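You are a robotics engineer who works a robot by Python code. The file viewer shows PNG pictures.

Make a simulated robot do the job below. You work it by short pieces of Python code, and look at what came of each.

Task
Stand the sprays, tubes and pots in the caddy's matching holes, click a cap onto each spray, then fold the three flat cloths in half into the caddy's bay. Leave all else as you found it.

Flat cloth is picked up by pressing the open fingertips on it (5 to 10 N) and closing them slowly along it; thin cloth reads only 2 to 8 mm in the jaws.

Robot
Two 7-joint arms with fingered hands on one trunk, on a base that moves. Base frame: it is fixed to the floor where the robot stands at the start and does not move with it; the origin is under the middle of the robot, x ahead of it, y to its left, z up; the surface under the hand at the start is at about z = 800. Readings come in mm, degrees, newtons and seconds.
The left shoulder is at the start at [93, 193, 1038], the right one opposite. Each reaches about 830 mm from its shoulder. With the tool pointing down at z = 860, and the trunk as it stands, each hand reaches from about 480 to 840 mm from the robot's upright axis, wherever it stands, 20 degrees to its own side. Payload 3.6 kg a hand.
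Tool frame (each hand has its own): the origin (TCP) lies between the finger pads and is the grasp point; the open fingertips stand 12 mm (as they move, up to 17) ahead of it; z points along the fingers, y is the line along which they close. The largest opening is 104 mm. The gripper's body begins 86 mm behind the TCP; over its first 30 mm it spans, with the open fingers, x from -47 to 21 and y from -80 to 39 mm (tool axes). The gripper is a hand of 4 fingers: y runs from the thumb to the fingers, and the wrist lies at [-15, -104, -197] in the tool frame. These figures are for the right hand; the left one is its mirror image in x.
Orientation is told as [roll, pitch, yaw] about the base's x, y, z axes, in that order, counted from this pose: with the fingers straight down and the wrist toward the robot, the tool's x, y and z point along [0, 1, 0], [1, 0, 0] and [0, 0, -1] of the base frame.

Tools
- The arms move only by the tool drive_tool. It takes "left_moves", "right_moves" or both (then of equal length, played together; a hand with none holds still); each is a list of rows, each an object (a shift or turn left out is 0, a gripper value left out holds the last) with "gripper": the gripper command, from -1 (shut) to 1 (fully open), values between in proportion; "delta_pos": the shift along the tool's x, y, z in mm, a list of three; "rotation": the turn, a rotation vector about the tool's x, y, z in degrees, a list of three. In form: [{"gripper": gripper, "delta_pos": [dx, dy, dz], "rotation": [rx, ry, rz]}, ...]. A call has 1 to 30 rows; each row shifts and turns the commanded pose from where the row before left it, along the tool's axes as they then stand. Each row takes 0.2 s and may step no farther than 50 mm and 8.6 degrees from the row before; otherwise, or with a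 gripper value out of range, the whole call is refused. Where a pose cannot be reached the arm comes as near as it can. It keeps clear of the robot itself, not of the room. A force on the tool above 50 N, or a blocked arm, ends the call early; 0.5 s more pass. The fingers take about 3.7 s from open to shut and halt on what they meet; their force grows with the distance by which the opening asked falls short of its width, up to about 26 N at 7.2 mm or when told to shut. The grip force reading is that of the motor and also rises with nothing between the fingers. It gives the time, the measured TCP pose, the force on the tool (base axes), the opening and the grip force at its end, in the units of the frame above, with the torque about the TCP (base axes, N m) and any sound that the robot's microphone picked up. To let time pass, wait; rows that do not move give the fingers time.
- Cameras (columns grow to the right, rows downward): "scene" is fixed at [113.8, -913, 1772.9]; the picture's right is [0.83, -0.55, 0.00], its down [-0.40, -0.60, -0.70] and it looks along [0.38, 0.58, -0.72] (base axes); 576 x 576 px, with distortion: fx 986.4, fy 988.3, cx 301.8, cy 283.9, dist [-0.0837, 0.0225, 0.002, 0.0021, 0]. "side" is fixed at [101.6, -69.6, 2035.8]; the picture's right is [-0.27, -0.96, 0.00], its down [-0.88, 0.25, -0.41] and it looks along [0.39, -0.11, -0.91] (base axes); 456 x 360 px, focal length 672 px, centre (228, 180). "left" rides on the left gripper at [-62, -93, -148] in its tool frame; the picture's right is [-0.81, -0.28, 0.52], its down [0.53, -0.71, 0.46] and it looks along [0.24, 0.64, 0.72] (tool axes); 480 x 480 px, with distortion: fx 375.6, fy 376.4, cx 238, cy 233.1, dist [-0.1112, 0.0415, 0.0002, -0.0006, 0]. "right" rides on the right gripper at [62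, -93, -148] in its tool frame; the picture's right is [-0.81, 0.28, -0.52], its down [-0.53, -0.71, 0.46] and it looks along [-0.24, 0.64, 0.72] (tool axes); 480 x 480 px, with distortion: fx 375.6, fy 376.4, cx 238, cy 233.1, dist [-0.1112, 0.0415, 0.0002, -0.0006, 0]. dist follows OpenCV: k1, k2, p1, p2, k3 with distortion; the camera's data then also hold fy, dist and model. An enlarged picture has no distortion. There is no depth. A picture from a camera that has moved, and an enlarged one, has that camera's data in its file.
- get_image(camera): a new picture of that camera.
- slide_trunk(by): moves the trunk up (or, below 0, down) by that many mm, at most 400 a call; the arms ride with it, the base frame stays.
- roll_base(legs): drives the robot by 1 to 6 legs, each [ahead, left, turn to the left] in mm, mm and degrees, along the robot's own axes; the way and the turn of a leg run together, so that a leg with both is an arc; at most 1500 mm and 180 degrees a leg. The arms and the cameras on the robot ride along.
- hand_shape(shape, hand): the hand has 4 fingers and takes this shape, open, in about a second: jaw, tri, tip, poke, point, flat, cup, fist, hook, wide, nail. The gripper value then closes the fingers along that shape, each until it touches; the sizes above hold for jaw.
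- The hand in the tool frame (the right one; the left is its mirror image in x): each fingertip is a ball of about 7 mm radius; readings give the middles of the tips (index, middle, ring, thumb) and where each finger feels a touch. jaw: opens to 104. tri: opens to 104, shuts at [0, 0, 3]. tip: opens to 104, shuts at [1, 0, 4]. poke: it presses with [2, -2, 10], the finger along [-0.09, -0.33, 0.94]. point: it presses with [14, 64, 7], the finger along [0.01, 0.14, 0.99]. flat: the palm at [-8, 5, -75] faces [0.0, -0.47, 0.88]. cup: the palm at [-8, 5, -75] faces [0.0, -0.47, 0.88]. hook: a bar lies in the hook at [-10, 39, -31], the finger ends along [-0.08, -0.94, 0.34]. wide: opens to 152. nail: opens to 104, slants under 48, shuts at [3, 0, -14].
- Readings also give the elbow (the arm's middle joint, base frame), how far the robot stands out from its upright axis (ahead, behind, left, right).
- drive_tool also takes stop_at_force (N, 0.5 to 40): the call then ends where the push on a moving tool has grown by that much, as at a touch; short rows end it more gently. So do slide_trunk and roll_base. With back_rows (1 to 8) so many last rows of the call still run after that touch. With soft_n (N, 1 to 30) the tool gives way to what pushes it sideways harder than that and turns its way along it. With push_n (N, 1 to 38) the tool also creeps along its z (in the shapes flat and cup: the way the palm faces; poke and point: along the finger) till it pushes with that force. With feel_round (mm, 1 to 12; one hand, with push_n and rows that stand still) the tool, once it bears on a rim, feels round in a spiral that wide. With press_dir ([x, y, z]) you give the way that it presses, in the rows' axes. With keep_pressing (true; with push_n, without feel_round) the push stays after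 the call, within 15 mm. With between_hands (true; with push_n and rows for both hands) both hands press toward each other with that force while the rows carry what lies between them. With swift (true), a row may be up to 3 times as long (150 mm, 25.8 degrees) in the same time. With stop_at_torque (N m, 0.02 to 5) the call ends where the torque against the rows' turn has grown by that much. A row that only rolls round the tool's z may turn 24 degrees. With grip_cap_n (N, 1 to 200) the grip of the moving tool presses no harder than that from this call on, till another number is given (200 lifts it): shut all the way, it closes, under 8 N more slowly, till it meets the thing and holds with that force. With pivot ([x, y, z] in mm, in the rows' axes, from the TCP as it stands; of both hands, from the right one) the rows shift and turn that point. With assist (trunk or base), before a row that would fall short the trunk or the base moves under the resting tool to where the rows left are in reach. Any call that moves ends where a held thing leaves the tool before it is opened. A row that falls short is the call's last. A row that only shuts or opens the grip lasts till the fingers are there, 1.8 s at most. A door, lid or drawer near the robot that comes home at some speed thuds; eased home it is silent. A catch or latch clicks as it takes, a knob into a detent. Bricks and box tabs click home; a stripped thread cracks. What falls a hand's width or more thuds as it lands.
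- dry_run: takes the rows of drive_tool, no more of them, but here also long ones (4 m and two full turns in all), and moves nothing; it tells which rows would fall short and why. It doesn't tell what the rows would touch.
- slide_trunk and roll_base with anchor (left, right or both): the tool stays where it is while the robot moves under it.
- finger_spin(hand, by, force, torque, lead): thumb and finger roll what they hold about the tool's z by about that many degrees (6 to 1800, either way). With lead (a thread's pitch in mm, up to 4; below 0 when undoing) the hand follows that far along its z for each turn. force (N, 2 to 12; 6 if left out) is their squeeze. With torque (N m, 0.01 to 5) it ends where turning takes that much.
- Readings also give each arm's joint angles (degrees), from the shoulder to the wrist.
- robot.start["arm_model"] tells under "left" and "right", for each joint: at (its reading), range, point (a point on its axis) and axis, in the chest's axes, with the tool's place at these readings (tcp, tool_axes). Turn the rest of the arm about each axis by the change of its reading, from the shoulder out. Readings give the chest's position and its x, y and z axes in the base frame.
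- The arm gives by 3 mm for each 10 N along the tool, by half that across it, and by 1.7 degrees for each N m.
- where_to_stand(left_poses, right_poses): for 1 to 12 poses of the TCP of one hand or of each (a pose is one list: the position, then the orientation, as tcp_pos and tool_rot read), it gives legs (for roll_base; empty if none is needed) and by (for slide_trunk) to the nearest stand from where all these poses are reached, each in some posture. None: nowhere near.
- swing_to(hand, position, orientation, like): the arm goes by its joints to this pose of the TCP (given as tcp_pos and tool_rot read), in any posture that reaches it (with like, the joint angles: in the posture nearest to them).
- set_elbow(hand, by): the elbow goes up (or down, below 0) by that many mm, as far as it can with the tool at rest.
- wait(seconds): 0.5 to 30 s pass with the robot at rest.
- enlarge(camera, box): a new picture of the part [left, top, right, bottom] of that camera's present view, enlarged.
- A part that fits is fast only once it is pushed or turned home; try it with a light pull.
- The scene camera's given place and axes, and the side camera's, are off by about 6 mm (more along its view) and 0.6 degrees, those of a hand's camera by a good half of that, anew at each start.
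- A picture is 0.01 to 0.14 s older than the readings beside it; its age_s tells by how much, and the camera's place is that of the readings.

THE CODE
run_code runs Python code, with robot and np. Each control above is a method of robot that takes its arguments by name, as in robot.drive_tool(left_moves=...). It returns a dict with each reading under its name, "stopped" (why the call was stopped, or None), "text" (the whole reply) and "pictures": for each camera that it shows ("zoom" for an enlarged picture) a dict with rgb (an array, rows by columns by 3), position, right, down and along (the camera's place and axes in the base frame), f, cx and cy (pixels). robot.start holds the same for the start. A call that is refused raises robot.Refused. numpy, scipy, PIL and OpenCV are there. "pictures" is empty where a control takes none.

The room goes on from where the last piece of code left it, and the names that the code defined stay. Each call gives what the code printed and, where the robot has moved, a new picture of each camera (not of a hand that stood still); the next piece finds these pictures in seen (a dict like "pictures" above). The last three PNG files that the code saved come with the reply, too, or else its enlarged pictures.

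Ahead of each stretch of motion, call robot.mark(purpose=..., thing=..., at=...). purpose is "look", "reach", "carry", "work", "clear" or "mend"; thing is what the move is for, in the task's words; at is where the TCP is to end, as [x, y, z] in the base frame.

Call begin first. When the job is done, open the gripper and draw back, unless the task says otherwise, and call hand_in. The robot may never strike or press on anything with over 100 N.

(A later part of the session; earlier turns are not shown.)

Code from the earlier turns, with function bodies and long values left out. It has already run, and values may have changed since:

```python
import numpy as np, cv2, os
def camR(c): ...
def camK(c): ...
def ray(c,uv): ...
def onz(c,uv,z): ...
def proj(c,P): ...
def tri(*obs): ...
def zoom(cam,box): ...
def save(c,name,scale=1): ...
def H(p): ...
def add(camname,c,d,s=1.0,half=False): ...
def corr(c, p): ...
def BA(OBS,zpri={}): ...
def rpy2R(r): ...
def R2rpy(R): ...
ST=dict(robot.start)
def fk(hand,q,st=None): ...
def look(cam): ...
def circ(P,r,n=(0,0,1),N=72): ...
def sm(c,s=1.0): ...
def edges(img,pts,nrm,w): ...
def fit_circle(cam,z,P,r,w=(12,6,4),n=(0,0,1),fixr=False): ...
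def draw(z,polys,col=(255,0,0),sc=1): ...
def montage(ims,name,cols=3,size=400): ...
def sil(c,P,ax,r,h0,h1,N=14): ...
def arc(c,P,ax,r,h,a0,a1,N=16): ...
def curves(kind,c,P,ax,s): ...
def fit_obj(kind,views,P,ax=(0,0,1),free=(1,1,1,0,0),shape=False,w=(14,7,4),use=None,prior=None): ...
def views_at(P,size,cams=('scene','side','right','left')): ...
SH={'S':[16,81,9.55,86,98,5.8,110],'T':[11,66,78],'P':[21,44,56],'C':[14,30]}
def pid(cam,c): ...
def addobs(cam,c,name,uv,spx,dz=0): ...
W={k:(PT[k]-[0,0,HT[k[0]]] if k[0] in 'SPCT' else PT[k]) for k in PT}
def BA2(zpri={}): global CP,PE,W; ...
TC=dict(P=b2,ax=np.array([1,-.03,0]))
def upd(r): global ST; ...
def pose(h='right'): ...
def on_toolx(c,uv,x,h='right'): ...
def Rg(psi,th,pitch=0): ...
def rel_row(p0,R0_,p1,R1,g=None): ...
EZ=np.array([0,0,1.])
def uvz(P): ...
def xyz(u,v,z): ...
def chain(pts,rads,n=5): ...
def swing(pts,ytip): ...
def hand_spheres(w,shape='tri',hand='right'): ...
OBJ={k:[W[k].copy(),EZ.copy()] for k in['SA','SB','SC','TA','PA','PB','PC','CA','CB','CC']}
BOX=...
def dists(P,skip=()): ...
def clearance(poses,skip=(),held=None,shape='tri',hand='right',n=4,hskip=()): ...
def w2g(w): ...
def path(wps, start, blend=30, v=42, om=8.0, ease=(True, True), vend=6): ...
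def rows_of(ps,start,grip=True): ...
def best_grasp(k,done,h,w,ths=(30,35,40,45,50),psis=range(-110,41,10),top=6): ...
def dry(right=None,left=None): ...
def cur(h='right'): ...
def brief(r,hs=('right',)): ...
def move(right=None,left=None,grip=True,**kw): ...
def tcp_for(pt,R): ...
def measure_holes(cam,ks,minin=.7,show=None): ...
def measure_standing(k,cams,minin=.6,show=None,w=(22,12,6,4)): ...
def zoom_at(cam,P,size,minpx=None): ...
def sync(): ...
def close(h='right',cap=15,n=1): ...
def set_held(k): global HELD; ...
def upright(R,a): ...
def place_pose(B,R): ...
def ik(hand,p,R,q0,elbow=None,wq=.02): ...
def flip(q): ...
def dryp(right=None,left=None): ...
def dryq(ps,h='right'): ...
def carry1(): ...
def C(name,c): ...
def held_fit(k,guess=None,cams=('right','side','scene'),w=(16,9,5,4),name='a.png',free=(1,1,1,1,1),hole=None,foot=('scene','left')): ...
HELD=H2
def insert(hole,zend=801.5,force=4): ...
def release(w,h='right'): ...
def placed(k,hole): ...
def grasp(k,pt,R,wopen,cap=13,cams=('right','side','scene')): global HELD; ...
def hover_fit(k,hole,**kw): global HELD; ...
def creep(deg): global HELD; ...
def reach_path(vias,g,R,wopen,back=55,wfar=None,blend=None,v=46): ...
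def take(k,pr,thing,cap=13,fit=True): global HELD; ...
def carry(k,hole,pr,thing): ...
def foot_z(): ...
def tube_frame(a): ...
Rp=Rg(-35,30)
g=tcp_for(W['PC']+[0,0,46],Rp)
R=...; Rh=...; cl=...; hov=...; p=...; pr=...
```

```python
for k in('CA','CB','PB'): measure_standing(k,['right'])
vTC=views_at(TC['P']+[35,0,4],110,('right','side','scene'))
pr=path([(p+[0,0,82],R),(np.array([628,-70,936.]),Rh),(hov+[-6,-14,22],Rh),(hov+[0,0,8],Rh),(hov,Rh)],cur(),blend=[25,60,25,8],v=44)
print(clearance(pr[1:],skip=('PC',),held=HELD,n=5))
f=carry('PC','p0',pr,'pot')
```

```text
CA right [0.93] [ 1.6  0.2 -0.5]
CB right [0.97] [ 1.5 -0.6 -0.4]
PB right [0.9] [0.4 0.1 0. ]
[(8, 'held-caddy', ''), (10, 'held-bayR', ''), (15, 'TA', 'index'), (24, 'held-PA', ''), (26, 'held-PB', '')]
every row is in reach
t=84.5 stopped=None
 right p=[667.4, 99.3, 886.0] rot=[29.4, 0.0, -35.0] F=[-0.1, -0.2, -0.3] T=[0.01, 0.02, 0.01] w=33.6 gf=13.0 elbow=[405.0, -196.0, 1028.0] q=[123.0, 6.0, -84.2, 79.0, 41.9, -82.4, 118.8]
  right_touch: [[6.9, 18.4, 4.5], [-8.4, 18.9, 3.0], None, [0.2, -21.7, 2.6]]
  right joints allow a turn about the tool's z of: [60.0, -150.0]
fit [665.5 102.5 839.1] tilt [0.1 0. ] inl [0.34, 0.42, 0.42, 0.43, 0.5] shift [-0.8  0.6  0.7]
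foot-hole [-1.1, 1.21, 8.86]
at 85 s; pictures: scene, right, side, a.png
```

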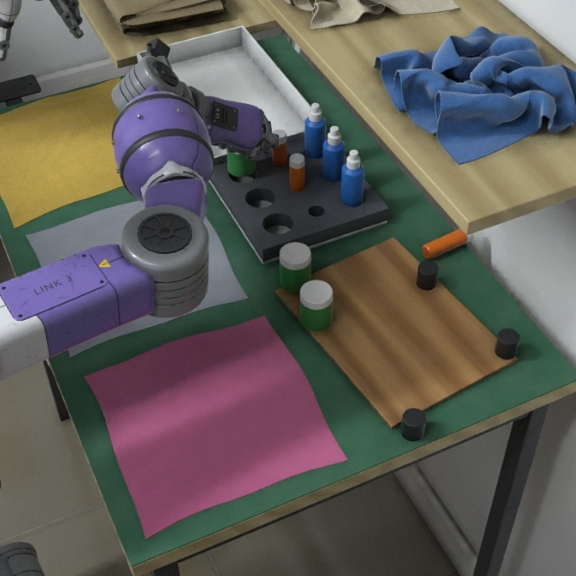

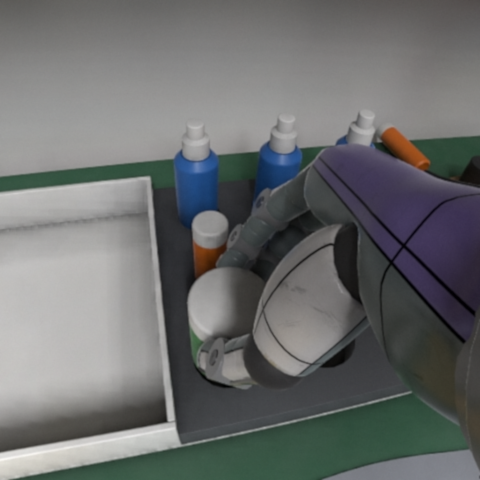

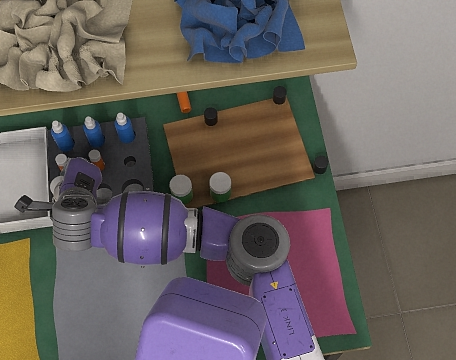

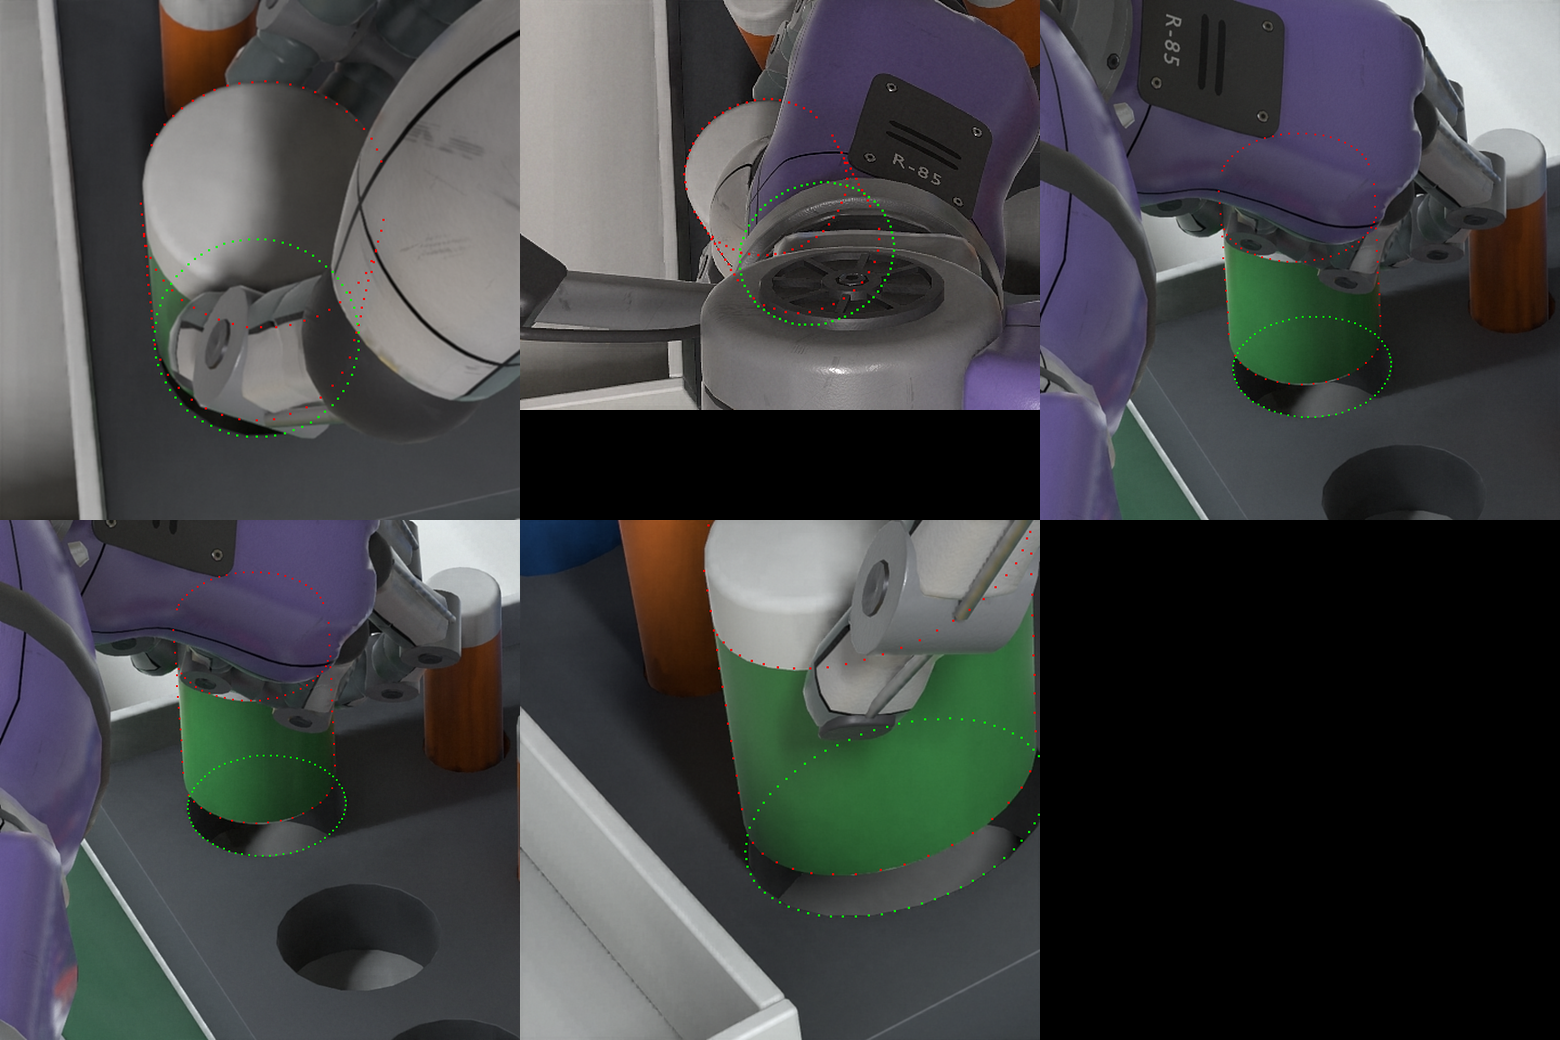

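```python
r=insert('p0',803)
assert foot_z()<808.5
placed('PC','p0');p,R=pose()
robot.mark(purpose='clear',thing='pot',at=(p-R[:,2]*45).tolist());release(52)
Rp=Rg(-45,28);g=tcp_for(W['PB']+[0,0,46],Rp)
pr=reach_path([(p-R[:,2]*52,R,54),(np.array([612,-100,912.]),Rp,64)],g,Rp,60,back=52,wfar=66,blend=[22,60,28],v=44)
cl=clearance(pr[2:],n=6);print(len(pr),cl);print(clearance(pr,skip=('PC','PB')))
if cl[0][0]>=6 and take('PB',pr,'pot'):
    hov,Rh=place_pose(W['p1']+[0,0,7],Rg(-48,28));p,R=pose()
    pr=path([(p+[0,0,82],R),(np.array([632,-70,934.]),Rh),(hov+[-6,-12,24],Rh),(hov+[0,0,8],Rh),(hov,Rh)],cur(),blend=[25,50,22,8],v=44)
    cl=clearance(pr[1:],skip=('PB',),held=HELD,n=7);print(len(pr),cl)
    print(clearance([(hov-[0,0,31],Rh,54)],skip=('PB',)))
    if cl[0][0]>=6 and cl[1][0]>=10: f=carry('PB','p1',pr,'pot')
```

```text
t=86.9 stopped=stopped in row 8 (right hand): the force on the tool changed by as much as was asked; the commanded pose now lies on the row's line, as far along as the tool got
 right p=[668.0, 97.7, 854.2] rot=[29.5, -0.1, -34.9] F=[-0.1, 0.4, 1.4] T=[-0.09, -0.01, -0.06] w=33.6 gf=13.2 elbow=[404.0, -198.0, 1011.0] q=[119.9, 6.3, -86.0, 79.0, 39.0, -80.2, 120.5]
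  right_touch: [[6.4, 18.3, 3.8], [-7.3, 18.4, 4.3], None, [0.8, -22.7, 3.3]]
  right joints allow a turn about the tool's z of: [60.0, -150.0]
  stopped in row 8 (right hand): the force on the tool changed by as much as was asked; the commanded pose now lies on the row's line, as far along as the tool got
foot now [ -0.4  -0.4 807.3]
open 51.5 [-0.2, 0.4, 0.2]
12 [(9, 'PB', 'thumb'), (28, 'TB', 'index'), (32, 'PA', 'middle'), (37, 'board', 'middle'), (40, 'table', 'middle'), (46, 'PC', 'thumb')]
[(14, 'TA', 'index'), (14, 'TB', 'middle'), (20, 'caddy', 'middle'), (21, 'bayR', 'thumb')]
every row is in reach
t=91.1 stopped=None
 right p=[605.3, -190.0, 855.4] rot=[27.7, -0.1, -44.9] F=[-0.1, -0.2, 0.1] T=[0.01, 0.01, 0.01] w=61.0 gf=0.0 elbow=[295.0, -430.0, 1010.0] q=[115.9, 54.5, -81.4, 116.6, 41.4, -81.6, 118.2]
  right joints allow a turn about the tool's z of: [80.0, -70.0]
aim [ 605.4 -189.6  855.1]
t=93.0 stopped=None
 right p=[605.3, -189.9, 855.3] rot=[27.7, -0.1, -45.0] F=[0.2, -0.3, 0.2] T=[0.02, 0.02, 0.03] w=33.3 gf=13.1 elbow=[295.0, -430.0, 1010.0] q=[115.9, 54.4, -81.4, 116.6, 41.3, -81.6, 118.2]
  left_mean force: [0.09, -0.07, 0.02]
  right_mean force: [-0.07, -0.22, 0.39]
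  right_touch: [[6.1, 17.6, 3.6], [-7.9, 18.2, 4.0], None, [0.1, -21.7, 4.8]]
  right joints allow a turn about the tool's z of: [80.0, -70.0]
[[9.0, 22.9, 2.9], [-9.1, 23.4, 4.3], [-24.7, -6.4, -60.5], [0.4, -27.6, 2.9]]
fit [ 605.2 -186.5  806.5] tilt [-0.5 -0.1] inl [0.55, 0.45, 0.34] shift [-1.1  2.2  0.2]
10 [(8, 'held-caddy', ''), (20, 'TB', 'index'), (20, 'held-PC', ''), (22, 'held-PA', ''), (29, 'held-TB', ''), (31, 'PC', 'thumb'), (37, 'held-table', '')]
[(11, 'caddy', 'middle'), (15, 'TB', 'index'), (21, 'PC', 'thumb'), (40, 'table', 'middle')]
every row is in reach
t=95.4 stopped=None
 right p=[659.5, 35.5, 886.9] rot=[27.4, 0.3, -48.1] F=[0.1, 0.2, -0.3] T=[-0.03, 0.06, -0.04] w=33.3 gf=13.0 elbow=[404.0, -224.0, 1029.0] q=[123.0, 11.0, -83.4, 84.9, 42.0, -94.2, 127.0]
  right_touch: [[6.2, 19.2, 4.0], [-7.3, 18.5, 4.7], None, [0.8, -22.1, 2.9]]
  right joints allow a turn about the tool's z of: [80.0, -190.0]
fit [659.4  39.3 838.4] tilt [-0.4 -0.7] inl [0.54, 0.27, 0.41, 0.41] shift [0.3 0.4 0.2]
foot-hole [0.45, -0.37, 8.22]
at 95 s; pictures: scene, right, side, a.png
```

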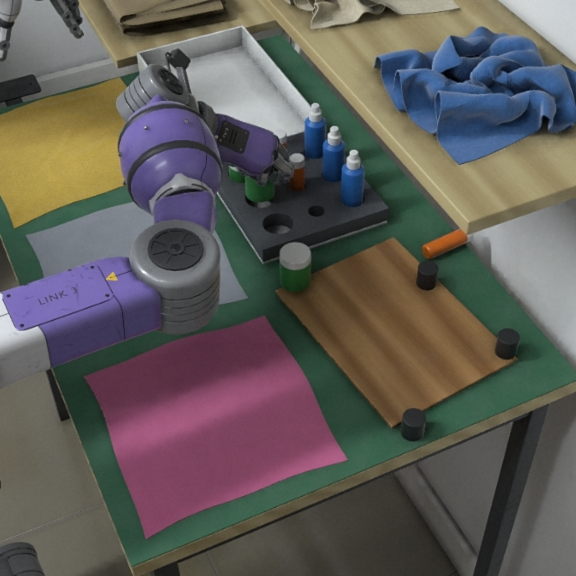

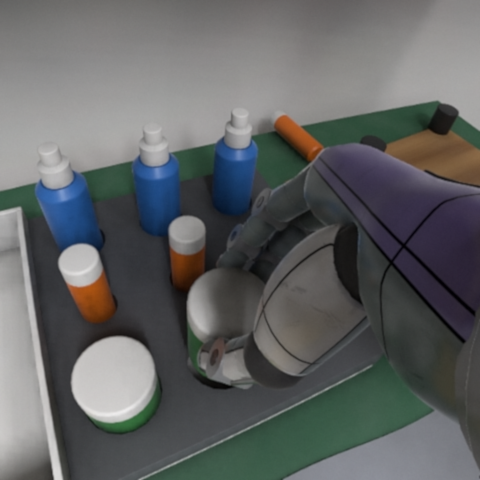

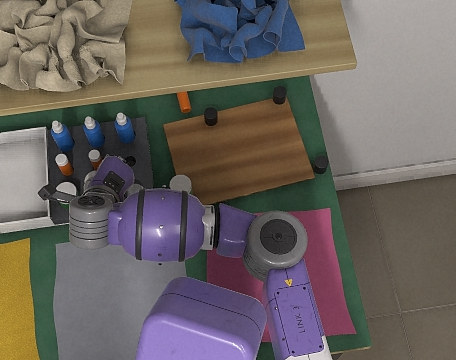

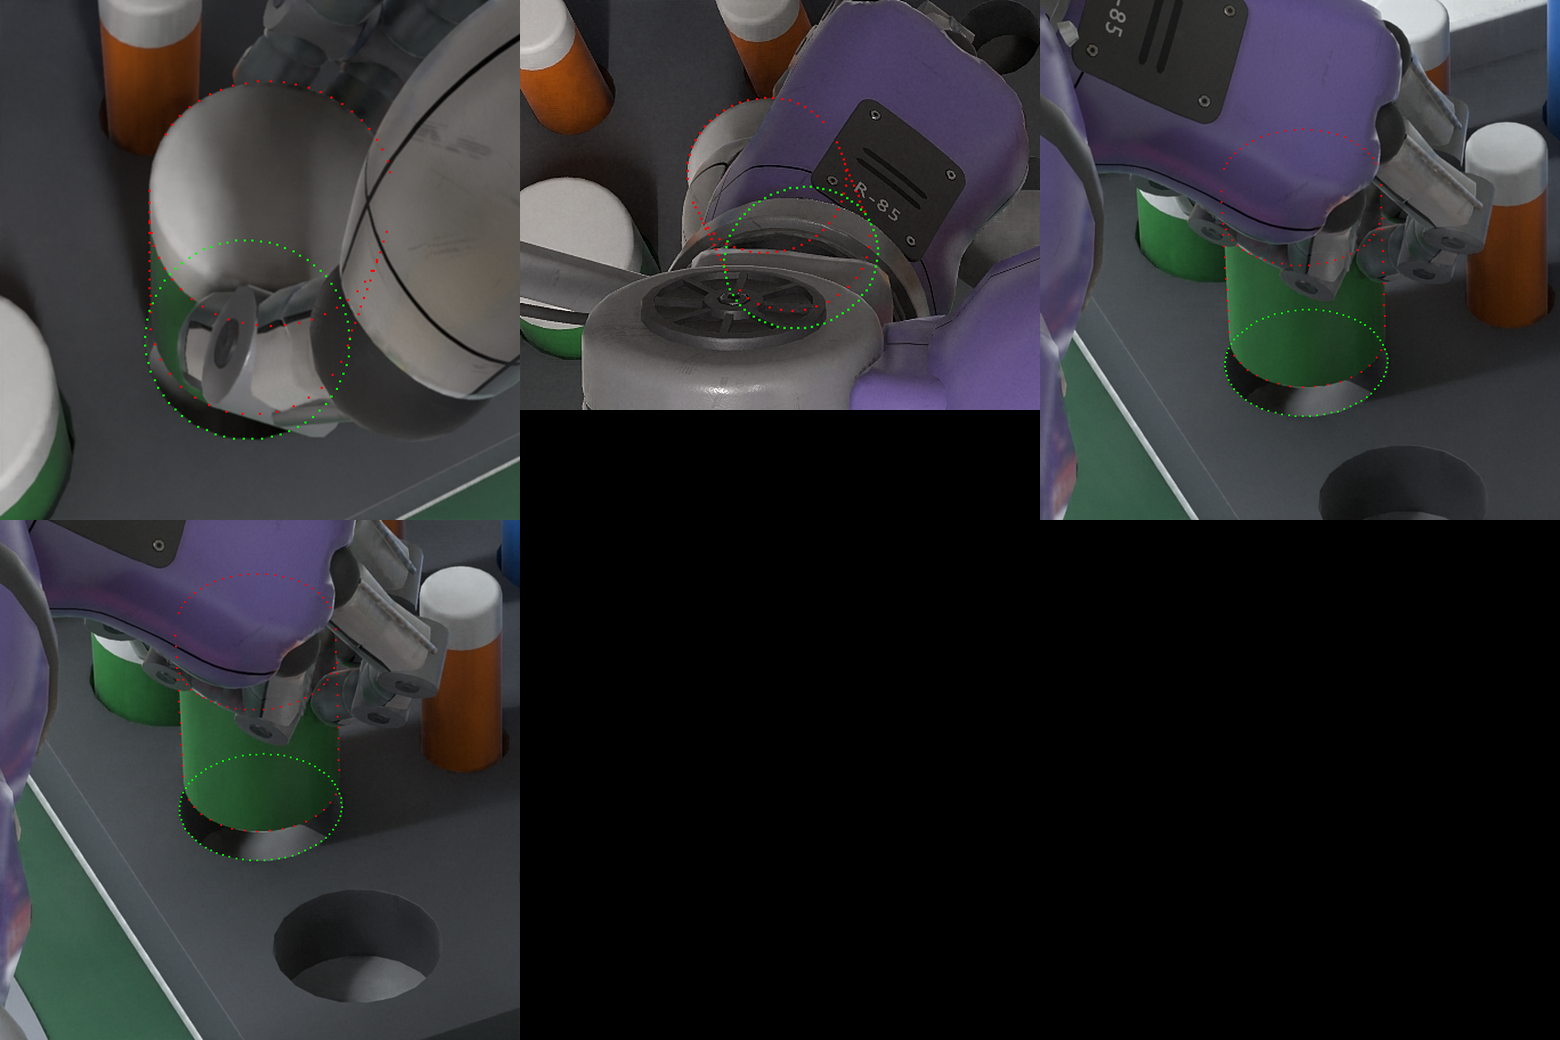

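```python
r=insert('p1',803)
assert foot_z()<808.5
placed('PB','p1');p,R=pose()
robot.mark(purpose='clear',thing='pot',at=(p-R[:,2]*45).tolist());release(53)
g=tcp_for(W['PA']+[0,0,46],Rp)
pr=reach_path([(p-R[:,2]*52,R,55)],g,Rp,60,back=52,wfar=66,blend=[24,28],v=44)
cl=clearance(pr[2:],n=6);print(len(pr),cl);print(clearance(pr,skip=('PA','PB')))
if cl[0][0]>=6 and take('PA',pr,'pot'):
    hov,Rh=place_pose(W['p2']+[0,0,7],Rg(-45,28));p,R=pose()
    pr=path([(p+[0,0,48],R),(hov+[-2,-6,16],Rh),(hov,Rh)],cur(),blend=[22,14],v=36)
    cl=clearance(pr[1:],skip=('PA',),held=HELD,n=7);print(len(pr),cl)
    print(clearance([(hov-[0,0,31],Rh,54)],skip=('PA',)))
    if cl[0][0]>=6 and cl[1][0]>=10: f=carry('PA','p2',pr,'pot')
```

```text
t=97.8 stopped=stopped in row 8 (right hand): the force on the tool changed by as much as was asked; the commanded pose now lies on the row's line, as far along as the tool got
 right p=[659.2, 36.9, 855.1] rot=[26.9, 0.2, -48.1] F=[0.3, 0.6, 1.4] T=[-0.08, 0.05, -0.05] w=33.3 gf=13.2 elbow=[403.0, -221.0, 1014.0] q=[120.4, 10.6, -85.8, 84.2, 39.9, -92.1, 128.7]
  right_touch: [[6.5, 18.6, 4.4], [-7.1, 18.2, 4.5], None, [-0.8, -21.9, 3.1]]
  right joints allow a turn about the tool's z of: [80.0, -190.0]
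  stopped in row 8 (right hand): the force on the tool changed by as much as was asked; the commanded pose now lies on the row's line, as far along as the tool got
foot now [ -0.1   0.7 806.5]
open 52.9 [0.1, 0.9, 0.5]
9 [(9, 'PA', 'thumb'), (34, 'caddy', 'thumb'), (37, 'board', 'middle'), (40, 'table', 'middle'), (42, 'PB', 'thumb'), (63, 'TB', 'index')]
[(20, 'TB', 'index'), (20, 'caddy', 'middle'), (25, 'PC', 'thumb'), (37, 'board', 'middle')]
every row is in reach
t=101.5 stopped=None
 right p=[620.9, -114.7, 855.6] rot=[27.7, -0.1, -44.9] F=[-0.2, 0.0, 0.0] T=[-0.01, 0.0, 0.0] w=60.2 gf=0.0 elbow=[345.0, -375.0, 1009.0] q=[118.1, 40.8, -83.6, 111.0, 40.2, -87.4, 123.7]
  right joints allow a turn about the tool's z of: [80.0, -360.0]
aim [ 621.2 -114.6  855.2]
t=103.4 stopped=None
 right p=[620.9, -114.8, 855.9] rot=[27.7, -0.1, -45.0] F=[0.0, 0.0, 0.2] T=[0.0, 0.03, 0.0] w=32.2 gf=12.6 elbow=[345.0, -375.0, 1009.0] q=[118.1, 40.9, -83.5, 111.0, 40.2, -87.5, 123.7]
  left_mean force: [0.1, -0.05, 0.01]
  right_mean force: [-0.1, 0.01, 0.13]
  right_touch: [[8.3, 18.7, 3.9], [-7.1, 16.4, 5.2], None, [0.7, -22.7, 4.4]]
  right joints allow a turn about the tool's z of: [80.0, -360.0]
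[[9.1, 22.4, 4.2], [-9.3, 21.9, 4.3], [-25.2, -7.1, -61.1], [0.1, -26.4, 2.7]]
fit [ 621.4 -112.7  806.5] tilt [0.2 3.8] inl [0.54, 0.39, 0.33] shift [-0.6  1.   0. ]
7 [(8, 'held-caddy', ''), (21, 'held-PB', ''), (35, 'PB', 'thumb'), (36, 'held-board', ''), (37, 'held-table', ''), (41, 'caddy', 'middle'), (55, 'held-TB', '')]
[(9, 'caddy', 'middle'), (25, 'PB', 'thumb'), (38, 'table', 'middle'), (61, 'board', 'middle')]
every row is in reach
t=105.3 stopped=None
 right p=[650.9, -27.7, 886.8] rot=[30.8, 2.3, -44.8] F=[0.4, 0.0, -0.3] T=[0.0, 0.1, 0.01] w=31.4 gf=12.4 elbow=[385.0, -302.0, 1019.0] q=[120.2, 25.7, -81.0, 98.2, 41.8, -89.0, 125.3]
  right_touch: [[7.3, 17.6, 4.0], [-6.2, 16.7, 6.8], None, [0.1, -22.3, 3.9]]
  right joints allow a turn about the tool's z of: [80.0, -360.0]
fit [652.6 -20.8 836.7] tilt [-0.2  0.3] inl [0.47, 0.43, 0.38, 0.38] shift [ 0.7  1.4 -0.9]
foot-hole [1.27, 1.25, 6.38]
at 105 s; pictures: scene, right, side, a.png
```

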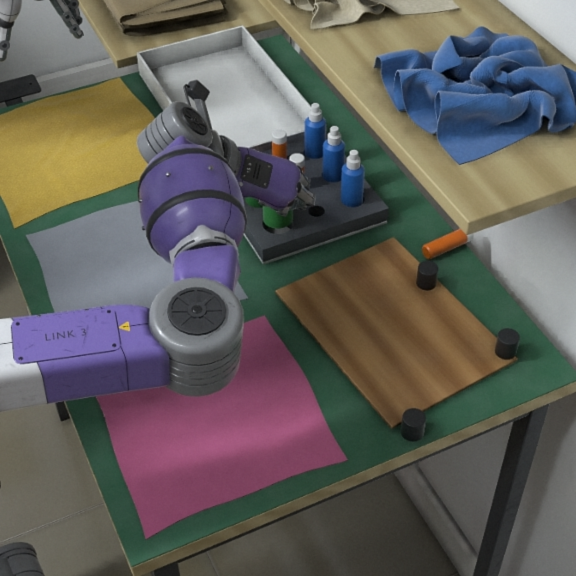

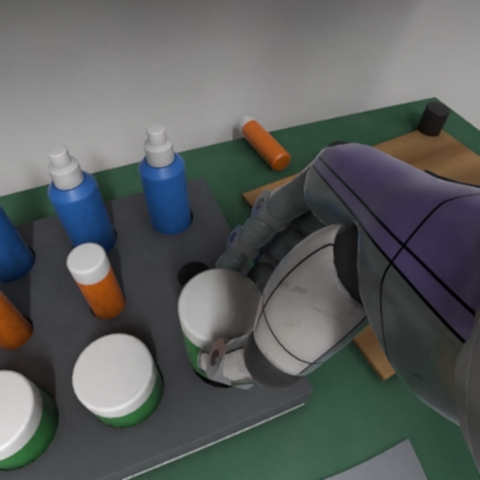

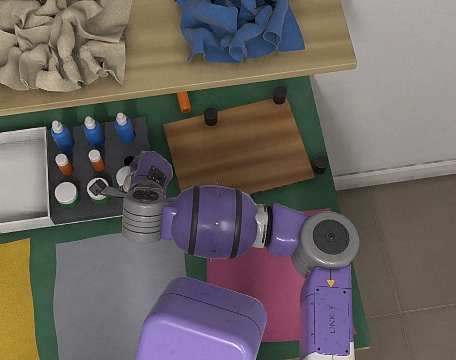

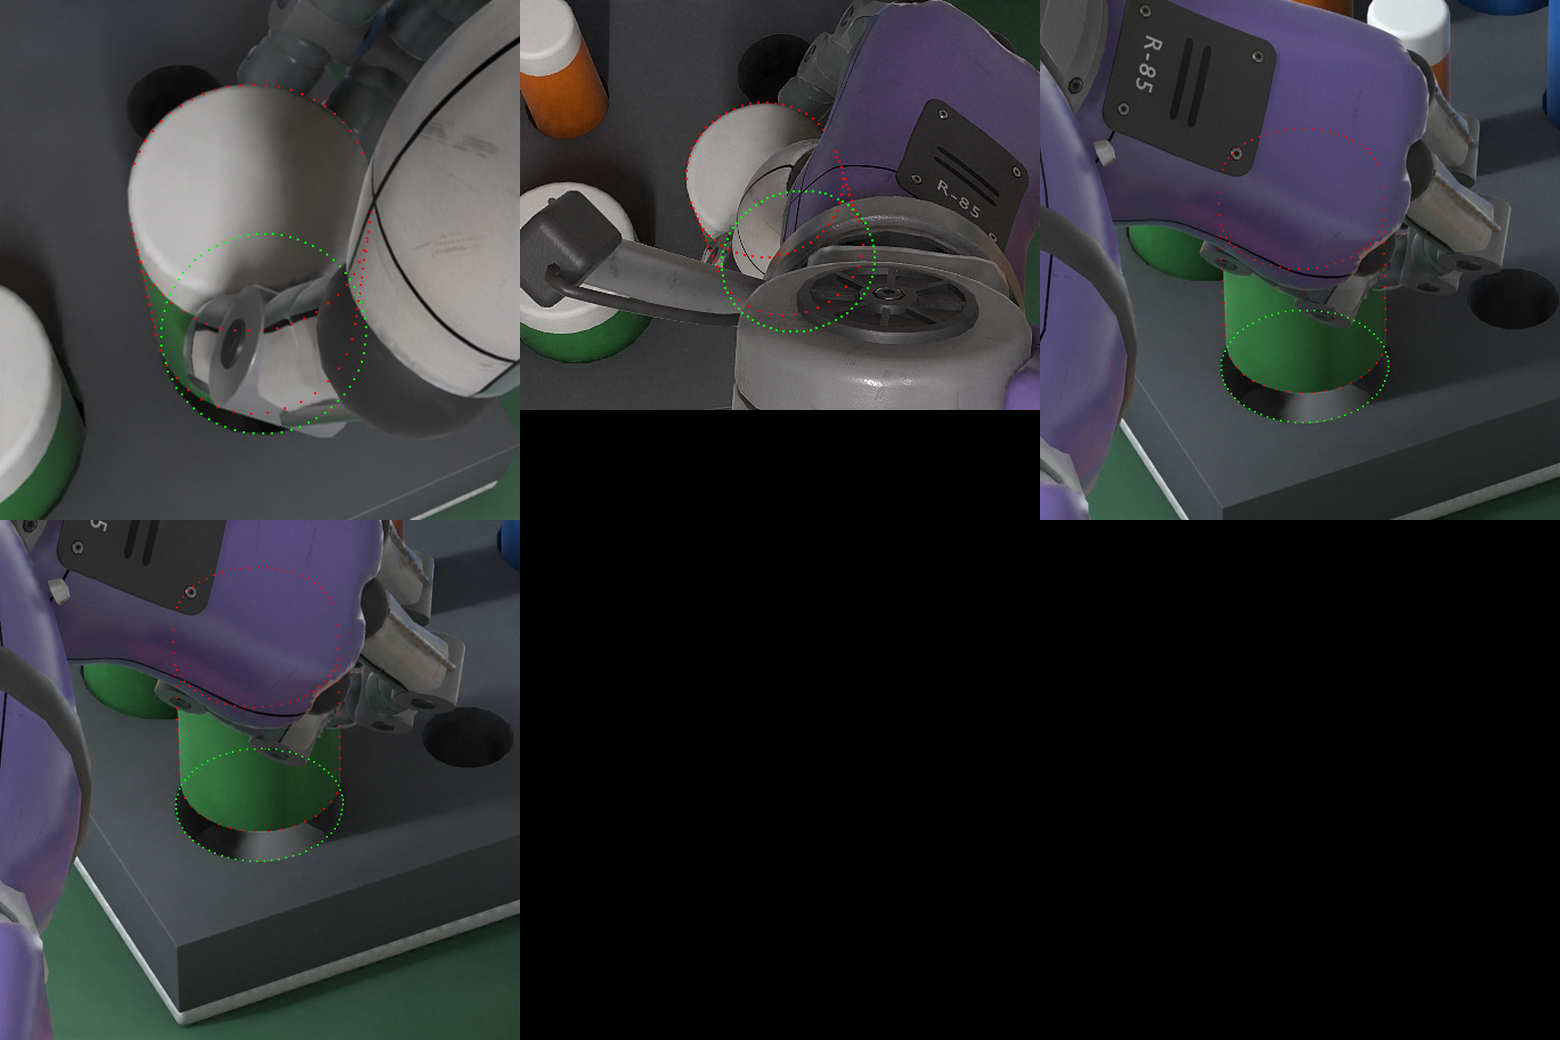

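```python
r=insert('p2',803)
assert foot_z()<808.5
placed('PA','p2');p,R=pose()
robot.mark(purpose='clear',thing='pot',at=(p-R[:,2]*45).tolist());release(53)
_curves=curves
def curves(kind,c,P,ax,s):
    if kind=='L':
        up=(c['position']-P)@ax>40
        o=sil(c,P,ax,s[0],5,s[1]-3)+[arc(c,P,ax,s[0],s[1],-65,65)]
        o+=[arc(c,P,ax,s[0],1.7,-65,65),arc(c,P,ax,s[0]-.4,s[2]-.4,115,245)] if up else [arc(c,P,ax,s[0]-1.7,0,0,340,24)]
        return o
    return _curves(kind,c,P,ax,s)
SH['L']=SH['T']
v=vTC+views_at(TC['P']+[35,0,4],110,('right',))
fC=fit_obj('L',v,[805.5,-168.3,811],[1,-.03,0],free=(1,1,1,1,1),w=(20,12,6,4));print(fC['P'],np.round(fC['ax'],3).tolist(),fC['inl'])
montage(fC['ims'],'a.png',4,420)
```

```text
t=107.7 stopped=stopped in row 8 (right hand): the force on the tool changed by as much as was asked; the commanded pose now lies on the row's line, as far along as the tool got
 right p=[649.2, -29.7, 856.5] rot=[30.7, 2.7, -44.9] F=[0.3, 0.4, 1.2] T=[-0.06, 0.05, -0.04] w=31.4 gf=12.7 elbow=[382.0, -306.0, 1005.0] q=[117.8, 26.4, -83.2, 98.6, 39.7, -86.6, 127.2]
  right_touch: [[8.1, 18.1, 3.3], [-6.9, 16.8, 7.3], None, [0.6, -21.6, 4.2]]
  right joints allow a turn about the tool's z of: [90.0, -360.0]
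  stopped in row 8 (right hand): the force on the tool changed by as much as was asked; the commanded pose now lies on the row's line, as far along as the tool got
foot now [ -0.7  -0.6 806.4]
open 53.8 [0.3, 0.2, 0.3]
[ 805.2 -168.7  810.8] [1.0, -0.019, 0.003] [0.66, 0.6, 0.71, 0.69]
at 109 s; pictures: scene, right, side, a.png
```

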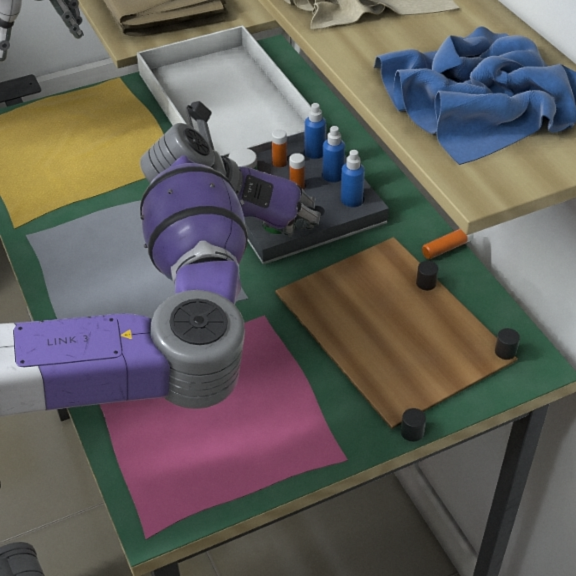

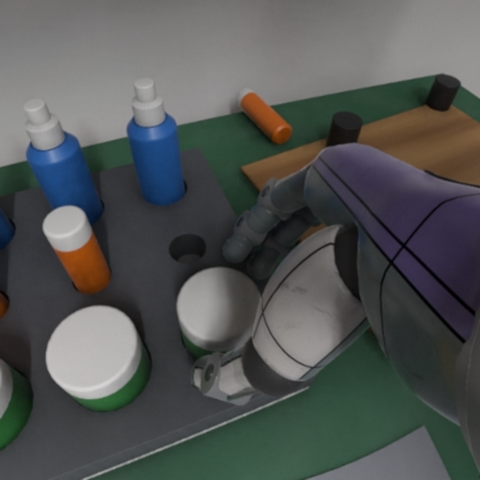

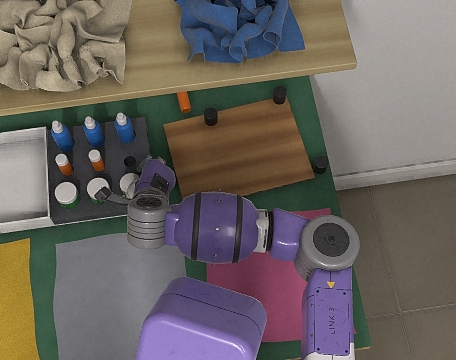

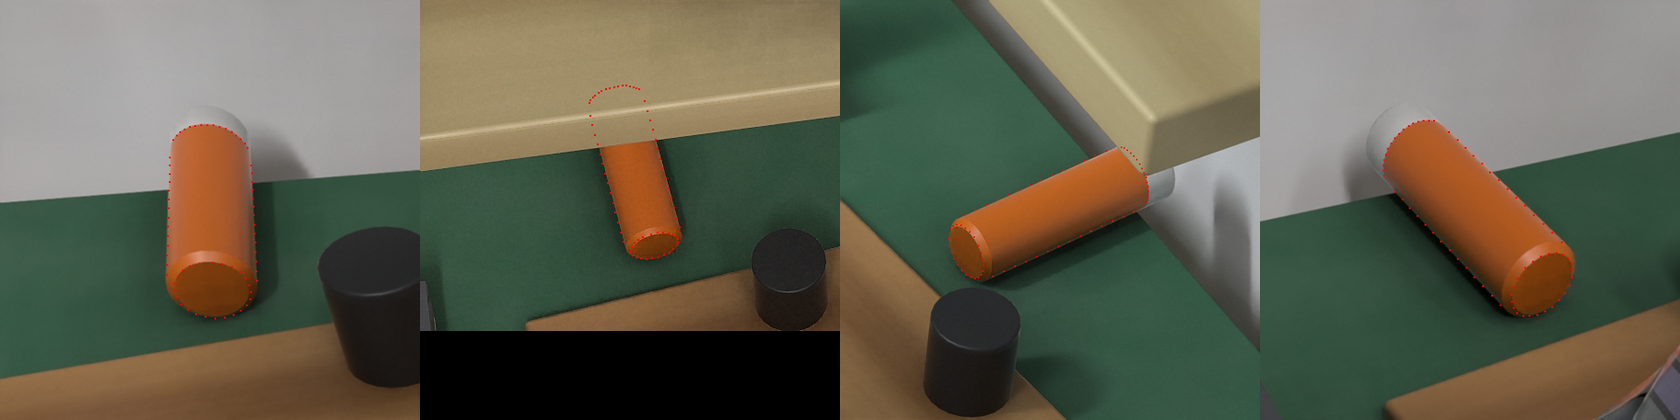

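```python
aC=np.array([1,-.019,0]);aC/=np.linalg.norm(aC);OBJ['TC']=[np.array([805.2,-168.7,811.]),aC]
sync()
for h in(25,32,40):
    for th in(20,30,40,50):
        R=Rg(-91,th);zc=max(811.5,808.4+8.8*np.sin(np.radians(th)));c=OBJ['TC'][0]+aC*h;c[2]=zc;g=tcp_for(c,R)
        cl=clearance([(g+EZ*d,R,36) for d in(0,20)],skip=('TC','table'),n=3)
        w=robot.where_to_stand(right_poses=[[*g.tolist(),*R2rpy(R).tolist()]])
        print(h,th,g,cl,{k:v for k,v in w.items() if k in('legs','by')})
```

```text
25 20 [ 829.4 -169.2  814.4] [(3, 'CA', 'ring'), (20, 'board', 'ring'), (24, 'SB', 'palm')] {'legs': [[225.0, 0.0, 0.0]], 'by': 0.0}
25 30 [ 828.9 -169.2  815.5] [(-3, 'CA', 'ring'), (14, 'board', 'ring'), (23, 'SB', 'palm')] {'legs': [[150.0, 75.0, 0.0]], 'by': 0.0}
25 40 [ 828.4 -169.1  816.5] [(-5, 'CA', 'ring'), (8, 'board', 'ring'), (28, 'SB', 'palm')] {'legs': [[150.0, 0.0, 0.0]], 'by': 0.0}
25 50 [ 828.  -169.1  817.2] [(-6, 'CA', 'ring'), (2, 'board', 'ring'), (19, 'PA', 'wrist')] {'legs': [[150.0, 0.0, 0.0]], 'by': 0.0}
32 20 [ 836.4 -169.3  814.4] [(7, 'CA', 'ring'), (21, 'board', 'ring'), (24, 'SB', 'palm')] {'legs': [[225.0, 0.0, 0.0]], 'by': 0.0}
32 30 [ 835.9 -169.3  815.5] [(1, 'CA', 'ring'), (15, 'board', 'ring'), (20, 'SB', 'wrist')] {'legs': [[150.0, 0.0, 0.0]], 'by': -100.0}
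32 40 [ 835.4 -169.3  816.5] [(-3, 'CA', 'ring'), (9, 'board', 'ring'), (23, 'SB', 'wrist')] {'legs': [[150.0, 0.0, 0.0]], 'by': 0.0}
32 50 [ 835.  -169.3  817.2] [(-7, 'CA', 'ring'), (2, 'board', 'ring'), (20, 'PA', 'wrist')] {'legs': [[150.0, 0.0, 0.0]], 'by': 0.0}
40 20 [ 844.4 -169.4  814.4] [(13, 'CA', 'ring'), (24, 'board', 'ring'), (25, 'SB', 'palm')] {'legs': [[225.0, 0.0, 0.0]], 'by': 0.0}
40 30 [ 843.9 -169.4  815.5] [(7, 'CA', 'ring'), (17, 'SB', 'wrist'), (18, 'board', 'ring')] {'legs': [[150.0, 75.0, 0.0]], 'by': -100.0}
40 40 [ 843.4 -169.4  816.5] [(-1, 'CA', 'ring'), (12, 'board', 'ring'), (17, 'SB', 'wrist')] {'legs': [[150.0, 75.0, 0.0]], 'by': 0.0}
40 50 [ 843.  -169.4  817.2] [(-5, 'CA', 'ring'), (7, 'board', 'ring'), (22, 'PA', 'wrist')] {'legs': [[150.0, 0.0, 0.0]], 'by': 0.0}
at 109 s; pictures: scene, side
```

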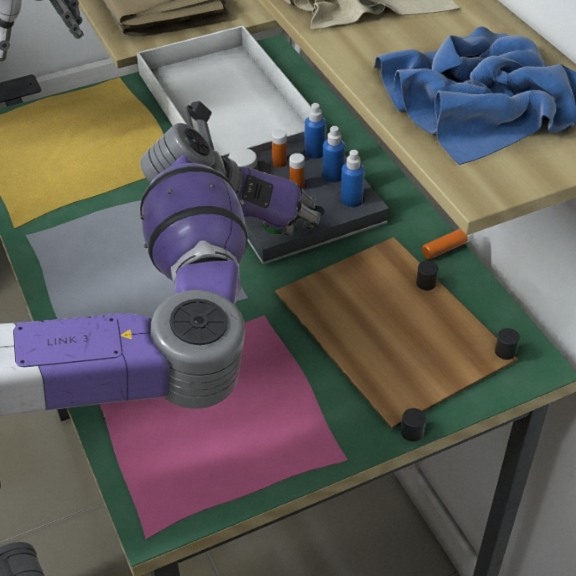

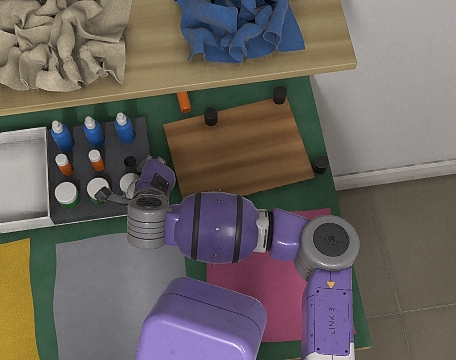

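```python
p,R_=pose()
for psi in(-80,-74,-68):
  for h in(22,30):
    for th in(25,32,40):
        R=Rg(psi,th);zc=max(811.5,808.4+8.8*np.sin(np.radians(th)));c=OBJ['TC'][0]+aC*h;c[2]=zc;g=tcp_for(c,R)
        cl=clearance([(g+EZ*d,R,38) for d in(0,20)],skip=('TC','table'),n=3)
        m=np.array([700,-170,900.])
        t=robot.dry_run(right_moves=[rel_row(p,R_,m,R),rel_row(m,R,g,R)])['text'].split('\n')[0]
        wr=g+R@[-15,-104,-197]
        print(psi,h,th,cl,round(np.linalg.norm(wr-[92.7,-192.6,1038.3])),t[t.find('short by'):t.find('with assist')] if 'short' in t else t)
```

```text
-80 22 25 [(-2, 'CA', 'ring'), (17, 'board', 'ring'), (40, 'SB', 'palm')] 632 short by 34.0 mm and 0.0 degrees; the last pose is in reach with the trunk moved by -150.0 mm; 
-80 22 32 [(-8, 'CA', 'ring'), (13, 'board', 'ring'), (46, 'SB', 'palm')] 612 short by 12.0 mm and 0.0 degrees; the last pose is in reach with the trunk moved by -50.0 mm; 
-80 22 40 [(-12, 'CA', 'ring'), (8, 'board', 'ring'), (47, 'SB', 'cam')] 593 every row is in reach
-80 30 25 [(3, 'CA', 'ring'), (19, 'board', 'ring'), (37, 'SB', 'wrist')] 639 short by 43.0 mm and 0.0 degrees; the last pose is in reach with the trunk moved by -200.0 mm; 
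-80 30 32 [(-2, 'CA', 'ring'), (15, 'board', 'ring'), (41, 'SB', 'wrist')] 620 short by 20.0 mm and 0.0 degrees; the last pose is in reach with the trunk moved by -100.0 mm; 
-80 30 40 [(-5, 'CA', 'ring'), (10, 'board', 'ring'), (46, 'SB', 'cam')] 601 every row is in reach
-74 22 25 [(-1, 'CA', 'ring'), (18, 'board', 'ring'), (50, 'SB', 'palm')] 621 short by 22.0 mm and 0.0 degrees; the last pose is in reach with the trunk moved by -100.0 mm; 
-74 22 32 [(-7, 'CA', 'ring'), (14, 'board', 'ring'), (51, 'SB', 'cam')] 602 every row is in reach
-74 22 40 [(-10, 'CA', 'ring'), (9, 'board', 'ring'), (52, 'SB', 'cam')] 583 every row is in reach
-74 30 25 [(5, 'CA', 'ring'), (21, 'board', 'ring'), (46, 'wall', 'index')] 629 short by 31.0 mm and 0.0 degrees; the last pose is in reach with the trunk moved by -150.0 mm; 
-74 30 32 [(0, 'CA', 'ring'), (17, 'board', 'ring'), (47, 'wall', 'index')] 610 short by 9.0 mm and 0.0 degrees; the last pose is in reach with the trunk moved by -50.0 mm; 
-74 30 40 [(-4, 'CA', 'ring'), (12, 'board', 'ring'), (48, 'wall', 'index')] 591 every row is in reach
-68 22 25 [(2, 'CA', 'ring'), (19, 'board', 'ring'), (51, 'wall', 'index')] 613 short by 12.0 mm and 0.0 degrees; the last pose is in reach with the trunk moved by -50.0 mm; 
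-68 22 32 [(-3, 'CA', 'ring'), (15, 'board', 'ring'), (52, 'wall', 'index')] 594 every row is in reach
-68 22 40 [(-7, 'CA', 'ring'), (10, 'board', 'ring'), (54, 'wall', 'index')] 576 every row is in reach
-68 30 25 [(9, 'CA', 'ring'), (22, 'board', 'ring'), (43, 'wall', 'index')] 620 short by 21.0 mm and 0.0 degrees; the last pose is in reach with the trunk moved by -100.0 mm; 
-68 30 32 [(4, 'CA', 'ring'), (18, 'board', 'ring'), (44, 'wall', 'index')] 602 every row is in reach
-68 30 40 [(-3, 'CA', 'ring'), (13, 'board', 'ring'), (46, 'wall', 'index')] 583 every row is in reach
at 109 s; pictures: scene, side
```

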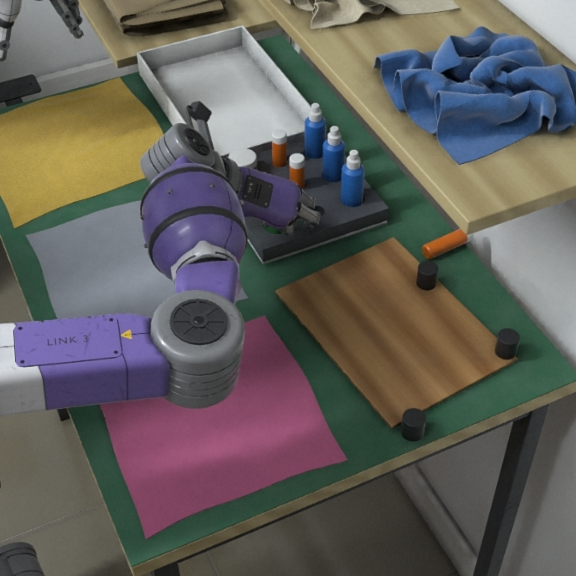

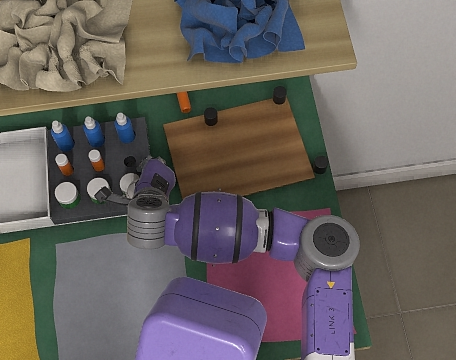

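```python
RC=Rg(-70,27);c=OBJ['TC'][0]+aC*32;c[2]=812.4;gC=tcp_for(c,RC)
print(clearance([(gC+EZ*d,RC,42) for d in(0,20)],skip=('TC',),n=4),np.linalg.norm(gC+RC@[-15,-104,-197]-[92.7,-192.6,1038.3]))
p,R=pose();m=np.array([745,-170,868.])
pr=path([(p-R[:,2]*50,R,55),(np.array([660,-130,890.]),Rg(-58,30),50),(m,RC,44)],cur(),blend=[22,40],v=44)
print(clearance(pr[1:],n=5))
if dryp(pr):
    robot.mark(purpose='reach',thing='tube',at=gC.tolist())
    r=move(pr)
    r=upd(robot.slide_trunk(by=-100,anchor='right'));brief(r,('right','left'));print(r['chest position'],r['chest axes'],r['stands out'],r['trunk travel left (down, up)'])
    print(ST['right_fingertips'])
    z=zoom_at('scene',pose()[0]+[-20,0,20],130);save(z,'a.png')
```

```text
[(0, 'table', 'middle'), (8, 'CA', 'ring'), (21, 'board', 'ring'), (42, 'wall', 'index')] 619.5496624486155
[(20, 'CA', 'middle'), (27, 'PA', 'thumb'), (46, 'caddy', 'middle'), (48, 'shelf', 'wrist'), (50, 'board', 'middle')]
every row is in reach
t=111.2 stopped=None
 right p=[745.2, -170.4, 867.7] rot=[26.9, 0.1, -70.0] F=[0.1, 0.1, 0.4] T=[-0.01, 0.05, -0.03] w=45.4 gf=0.1 elbow=[389.0, -291.0, 1023.0] q=[121.7, 23.6, -83.4, 69.1, 40.5, -88.2, 123.6]
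  right joints allow a turn about the tool's z of: [40.0, -90.0]
t=113.4 stopped=None
 right p=[745.3, -169.9, 869.6] rot=[27.1, 0.0, -69.9] F=[0.1, 0.3, 0.1] T=[-0.03, 0.01, -0.04] w=45.6 gf=0.0 elbow=[410.0, -301.0, 966.0] q=[135.7, 25.5, -77.9, 74.8, 44.8, -99.3, 119.0]
 left p=[470.4, 339.7, 900.8] rot=[0.0, 0.1, 0.0] F=[0.2, 0.2, 0.1] T=[-0.03, 0.03, -0.02] w=103.6 gf=0.0 elbow=[175.0, 501.0, 937.0] q=[104.1, 82.9, -26.1, 123.1, 84.6, -93.4, 36.1]
[102.7, 0.0, 950.1] [[0.7517, 0.0, -0.6595], [0.0, 1.0, 0.0], [0.6595, 0.0, 0.7517]] [780.0, 300.0, 570.0, 370.0] [-169.0, 367.0]
[[9.3, 28.4, 3.8], [-9.4, 28.6, 2.1], [-24.6, -7.5, -55.6], [0.1, -30.7, 2.6]]
at 113 s; pictures: scene, right, left, side, a.png
```

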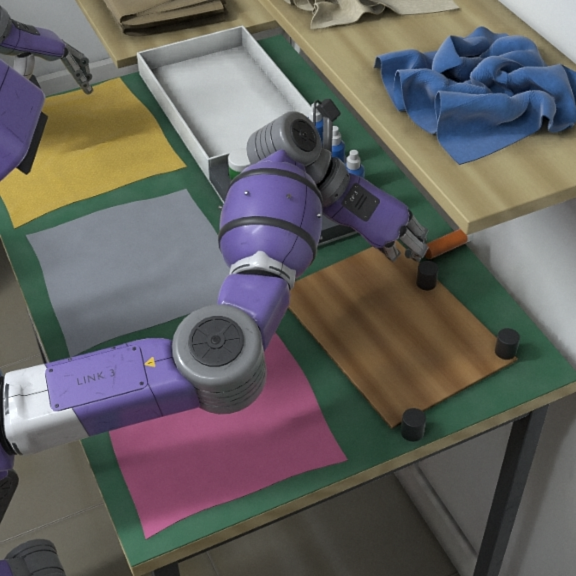

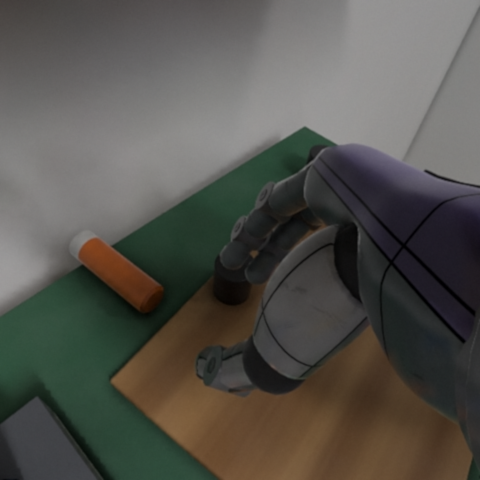

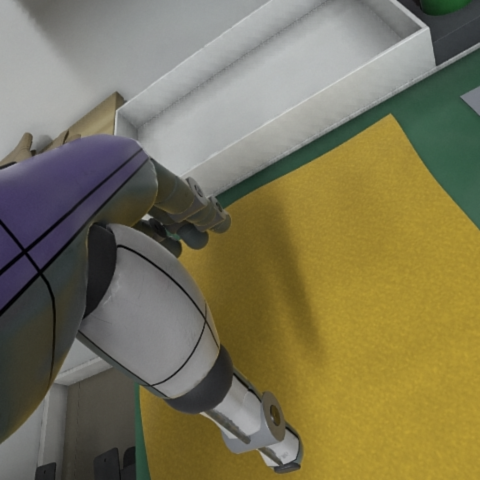

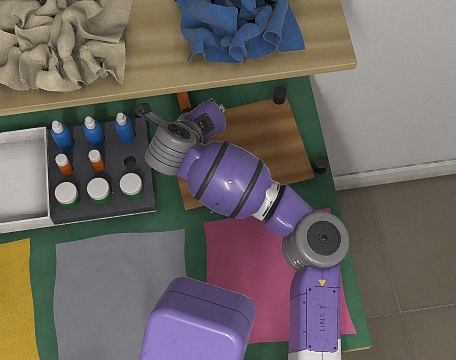

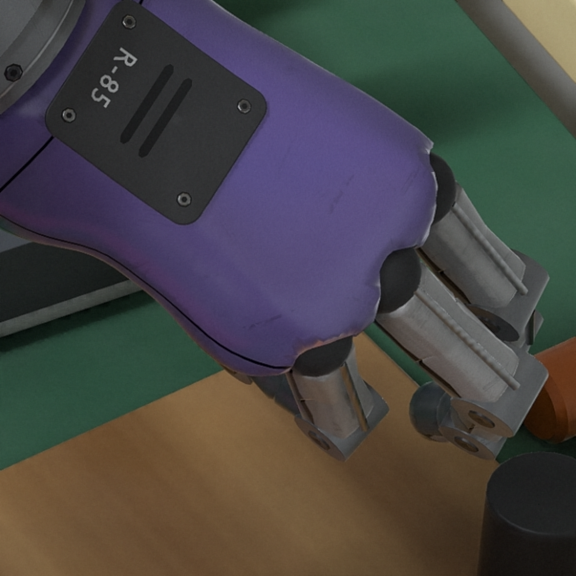

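```python
v=vTC+views_at(OBJ['TC'][0]+[35,0,0],110,('right',))
fC=fit_obj('L',v[-1:],OBJ['TC'][0],aC,free=(1,1,0,1,0),w=(20,12,6,4));print(fC['P'],np.round(fC['ax'],3).tolist(),fC['inl'])
ims=fC['ims'];measure_standing('CA',['right'],show=ims,minin=2);montage(ims,'a.png',2,480)
print('ring PIP',on_toolx(C('scene',z),(320,440),-34))
p,R=pose()
pr=path([(gC+[-14,0,36],RC,42),(gC+[0,0,12],RC,42)],cur(),blend=25,v=34)
print(clearance(pr,n=5));dryp(pr+[(gC,RC,42)])
```

```text
[ 805.3 -167.9  811. ] [1.0, -0.019, 0.004] [0.94]
CA right [0.58] [ 0.8  0.1 -1. ]
ring PIP [-34.   16.2 -19.5]
[(11, 'TC', 'index'), (12, 'CA', 'middle'), (12, 'table', 'middle'), (32, 'board', 'ring'), (42, 'wall', 'index')]
every row is in reach
at 113 s; pictures: scene, side, a.png
```

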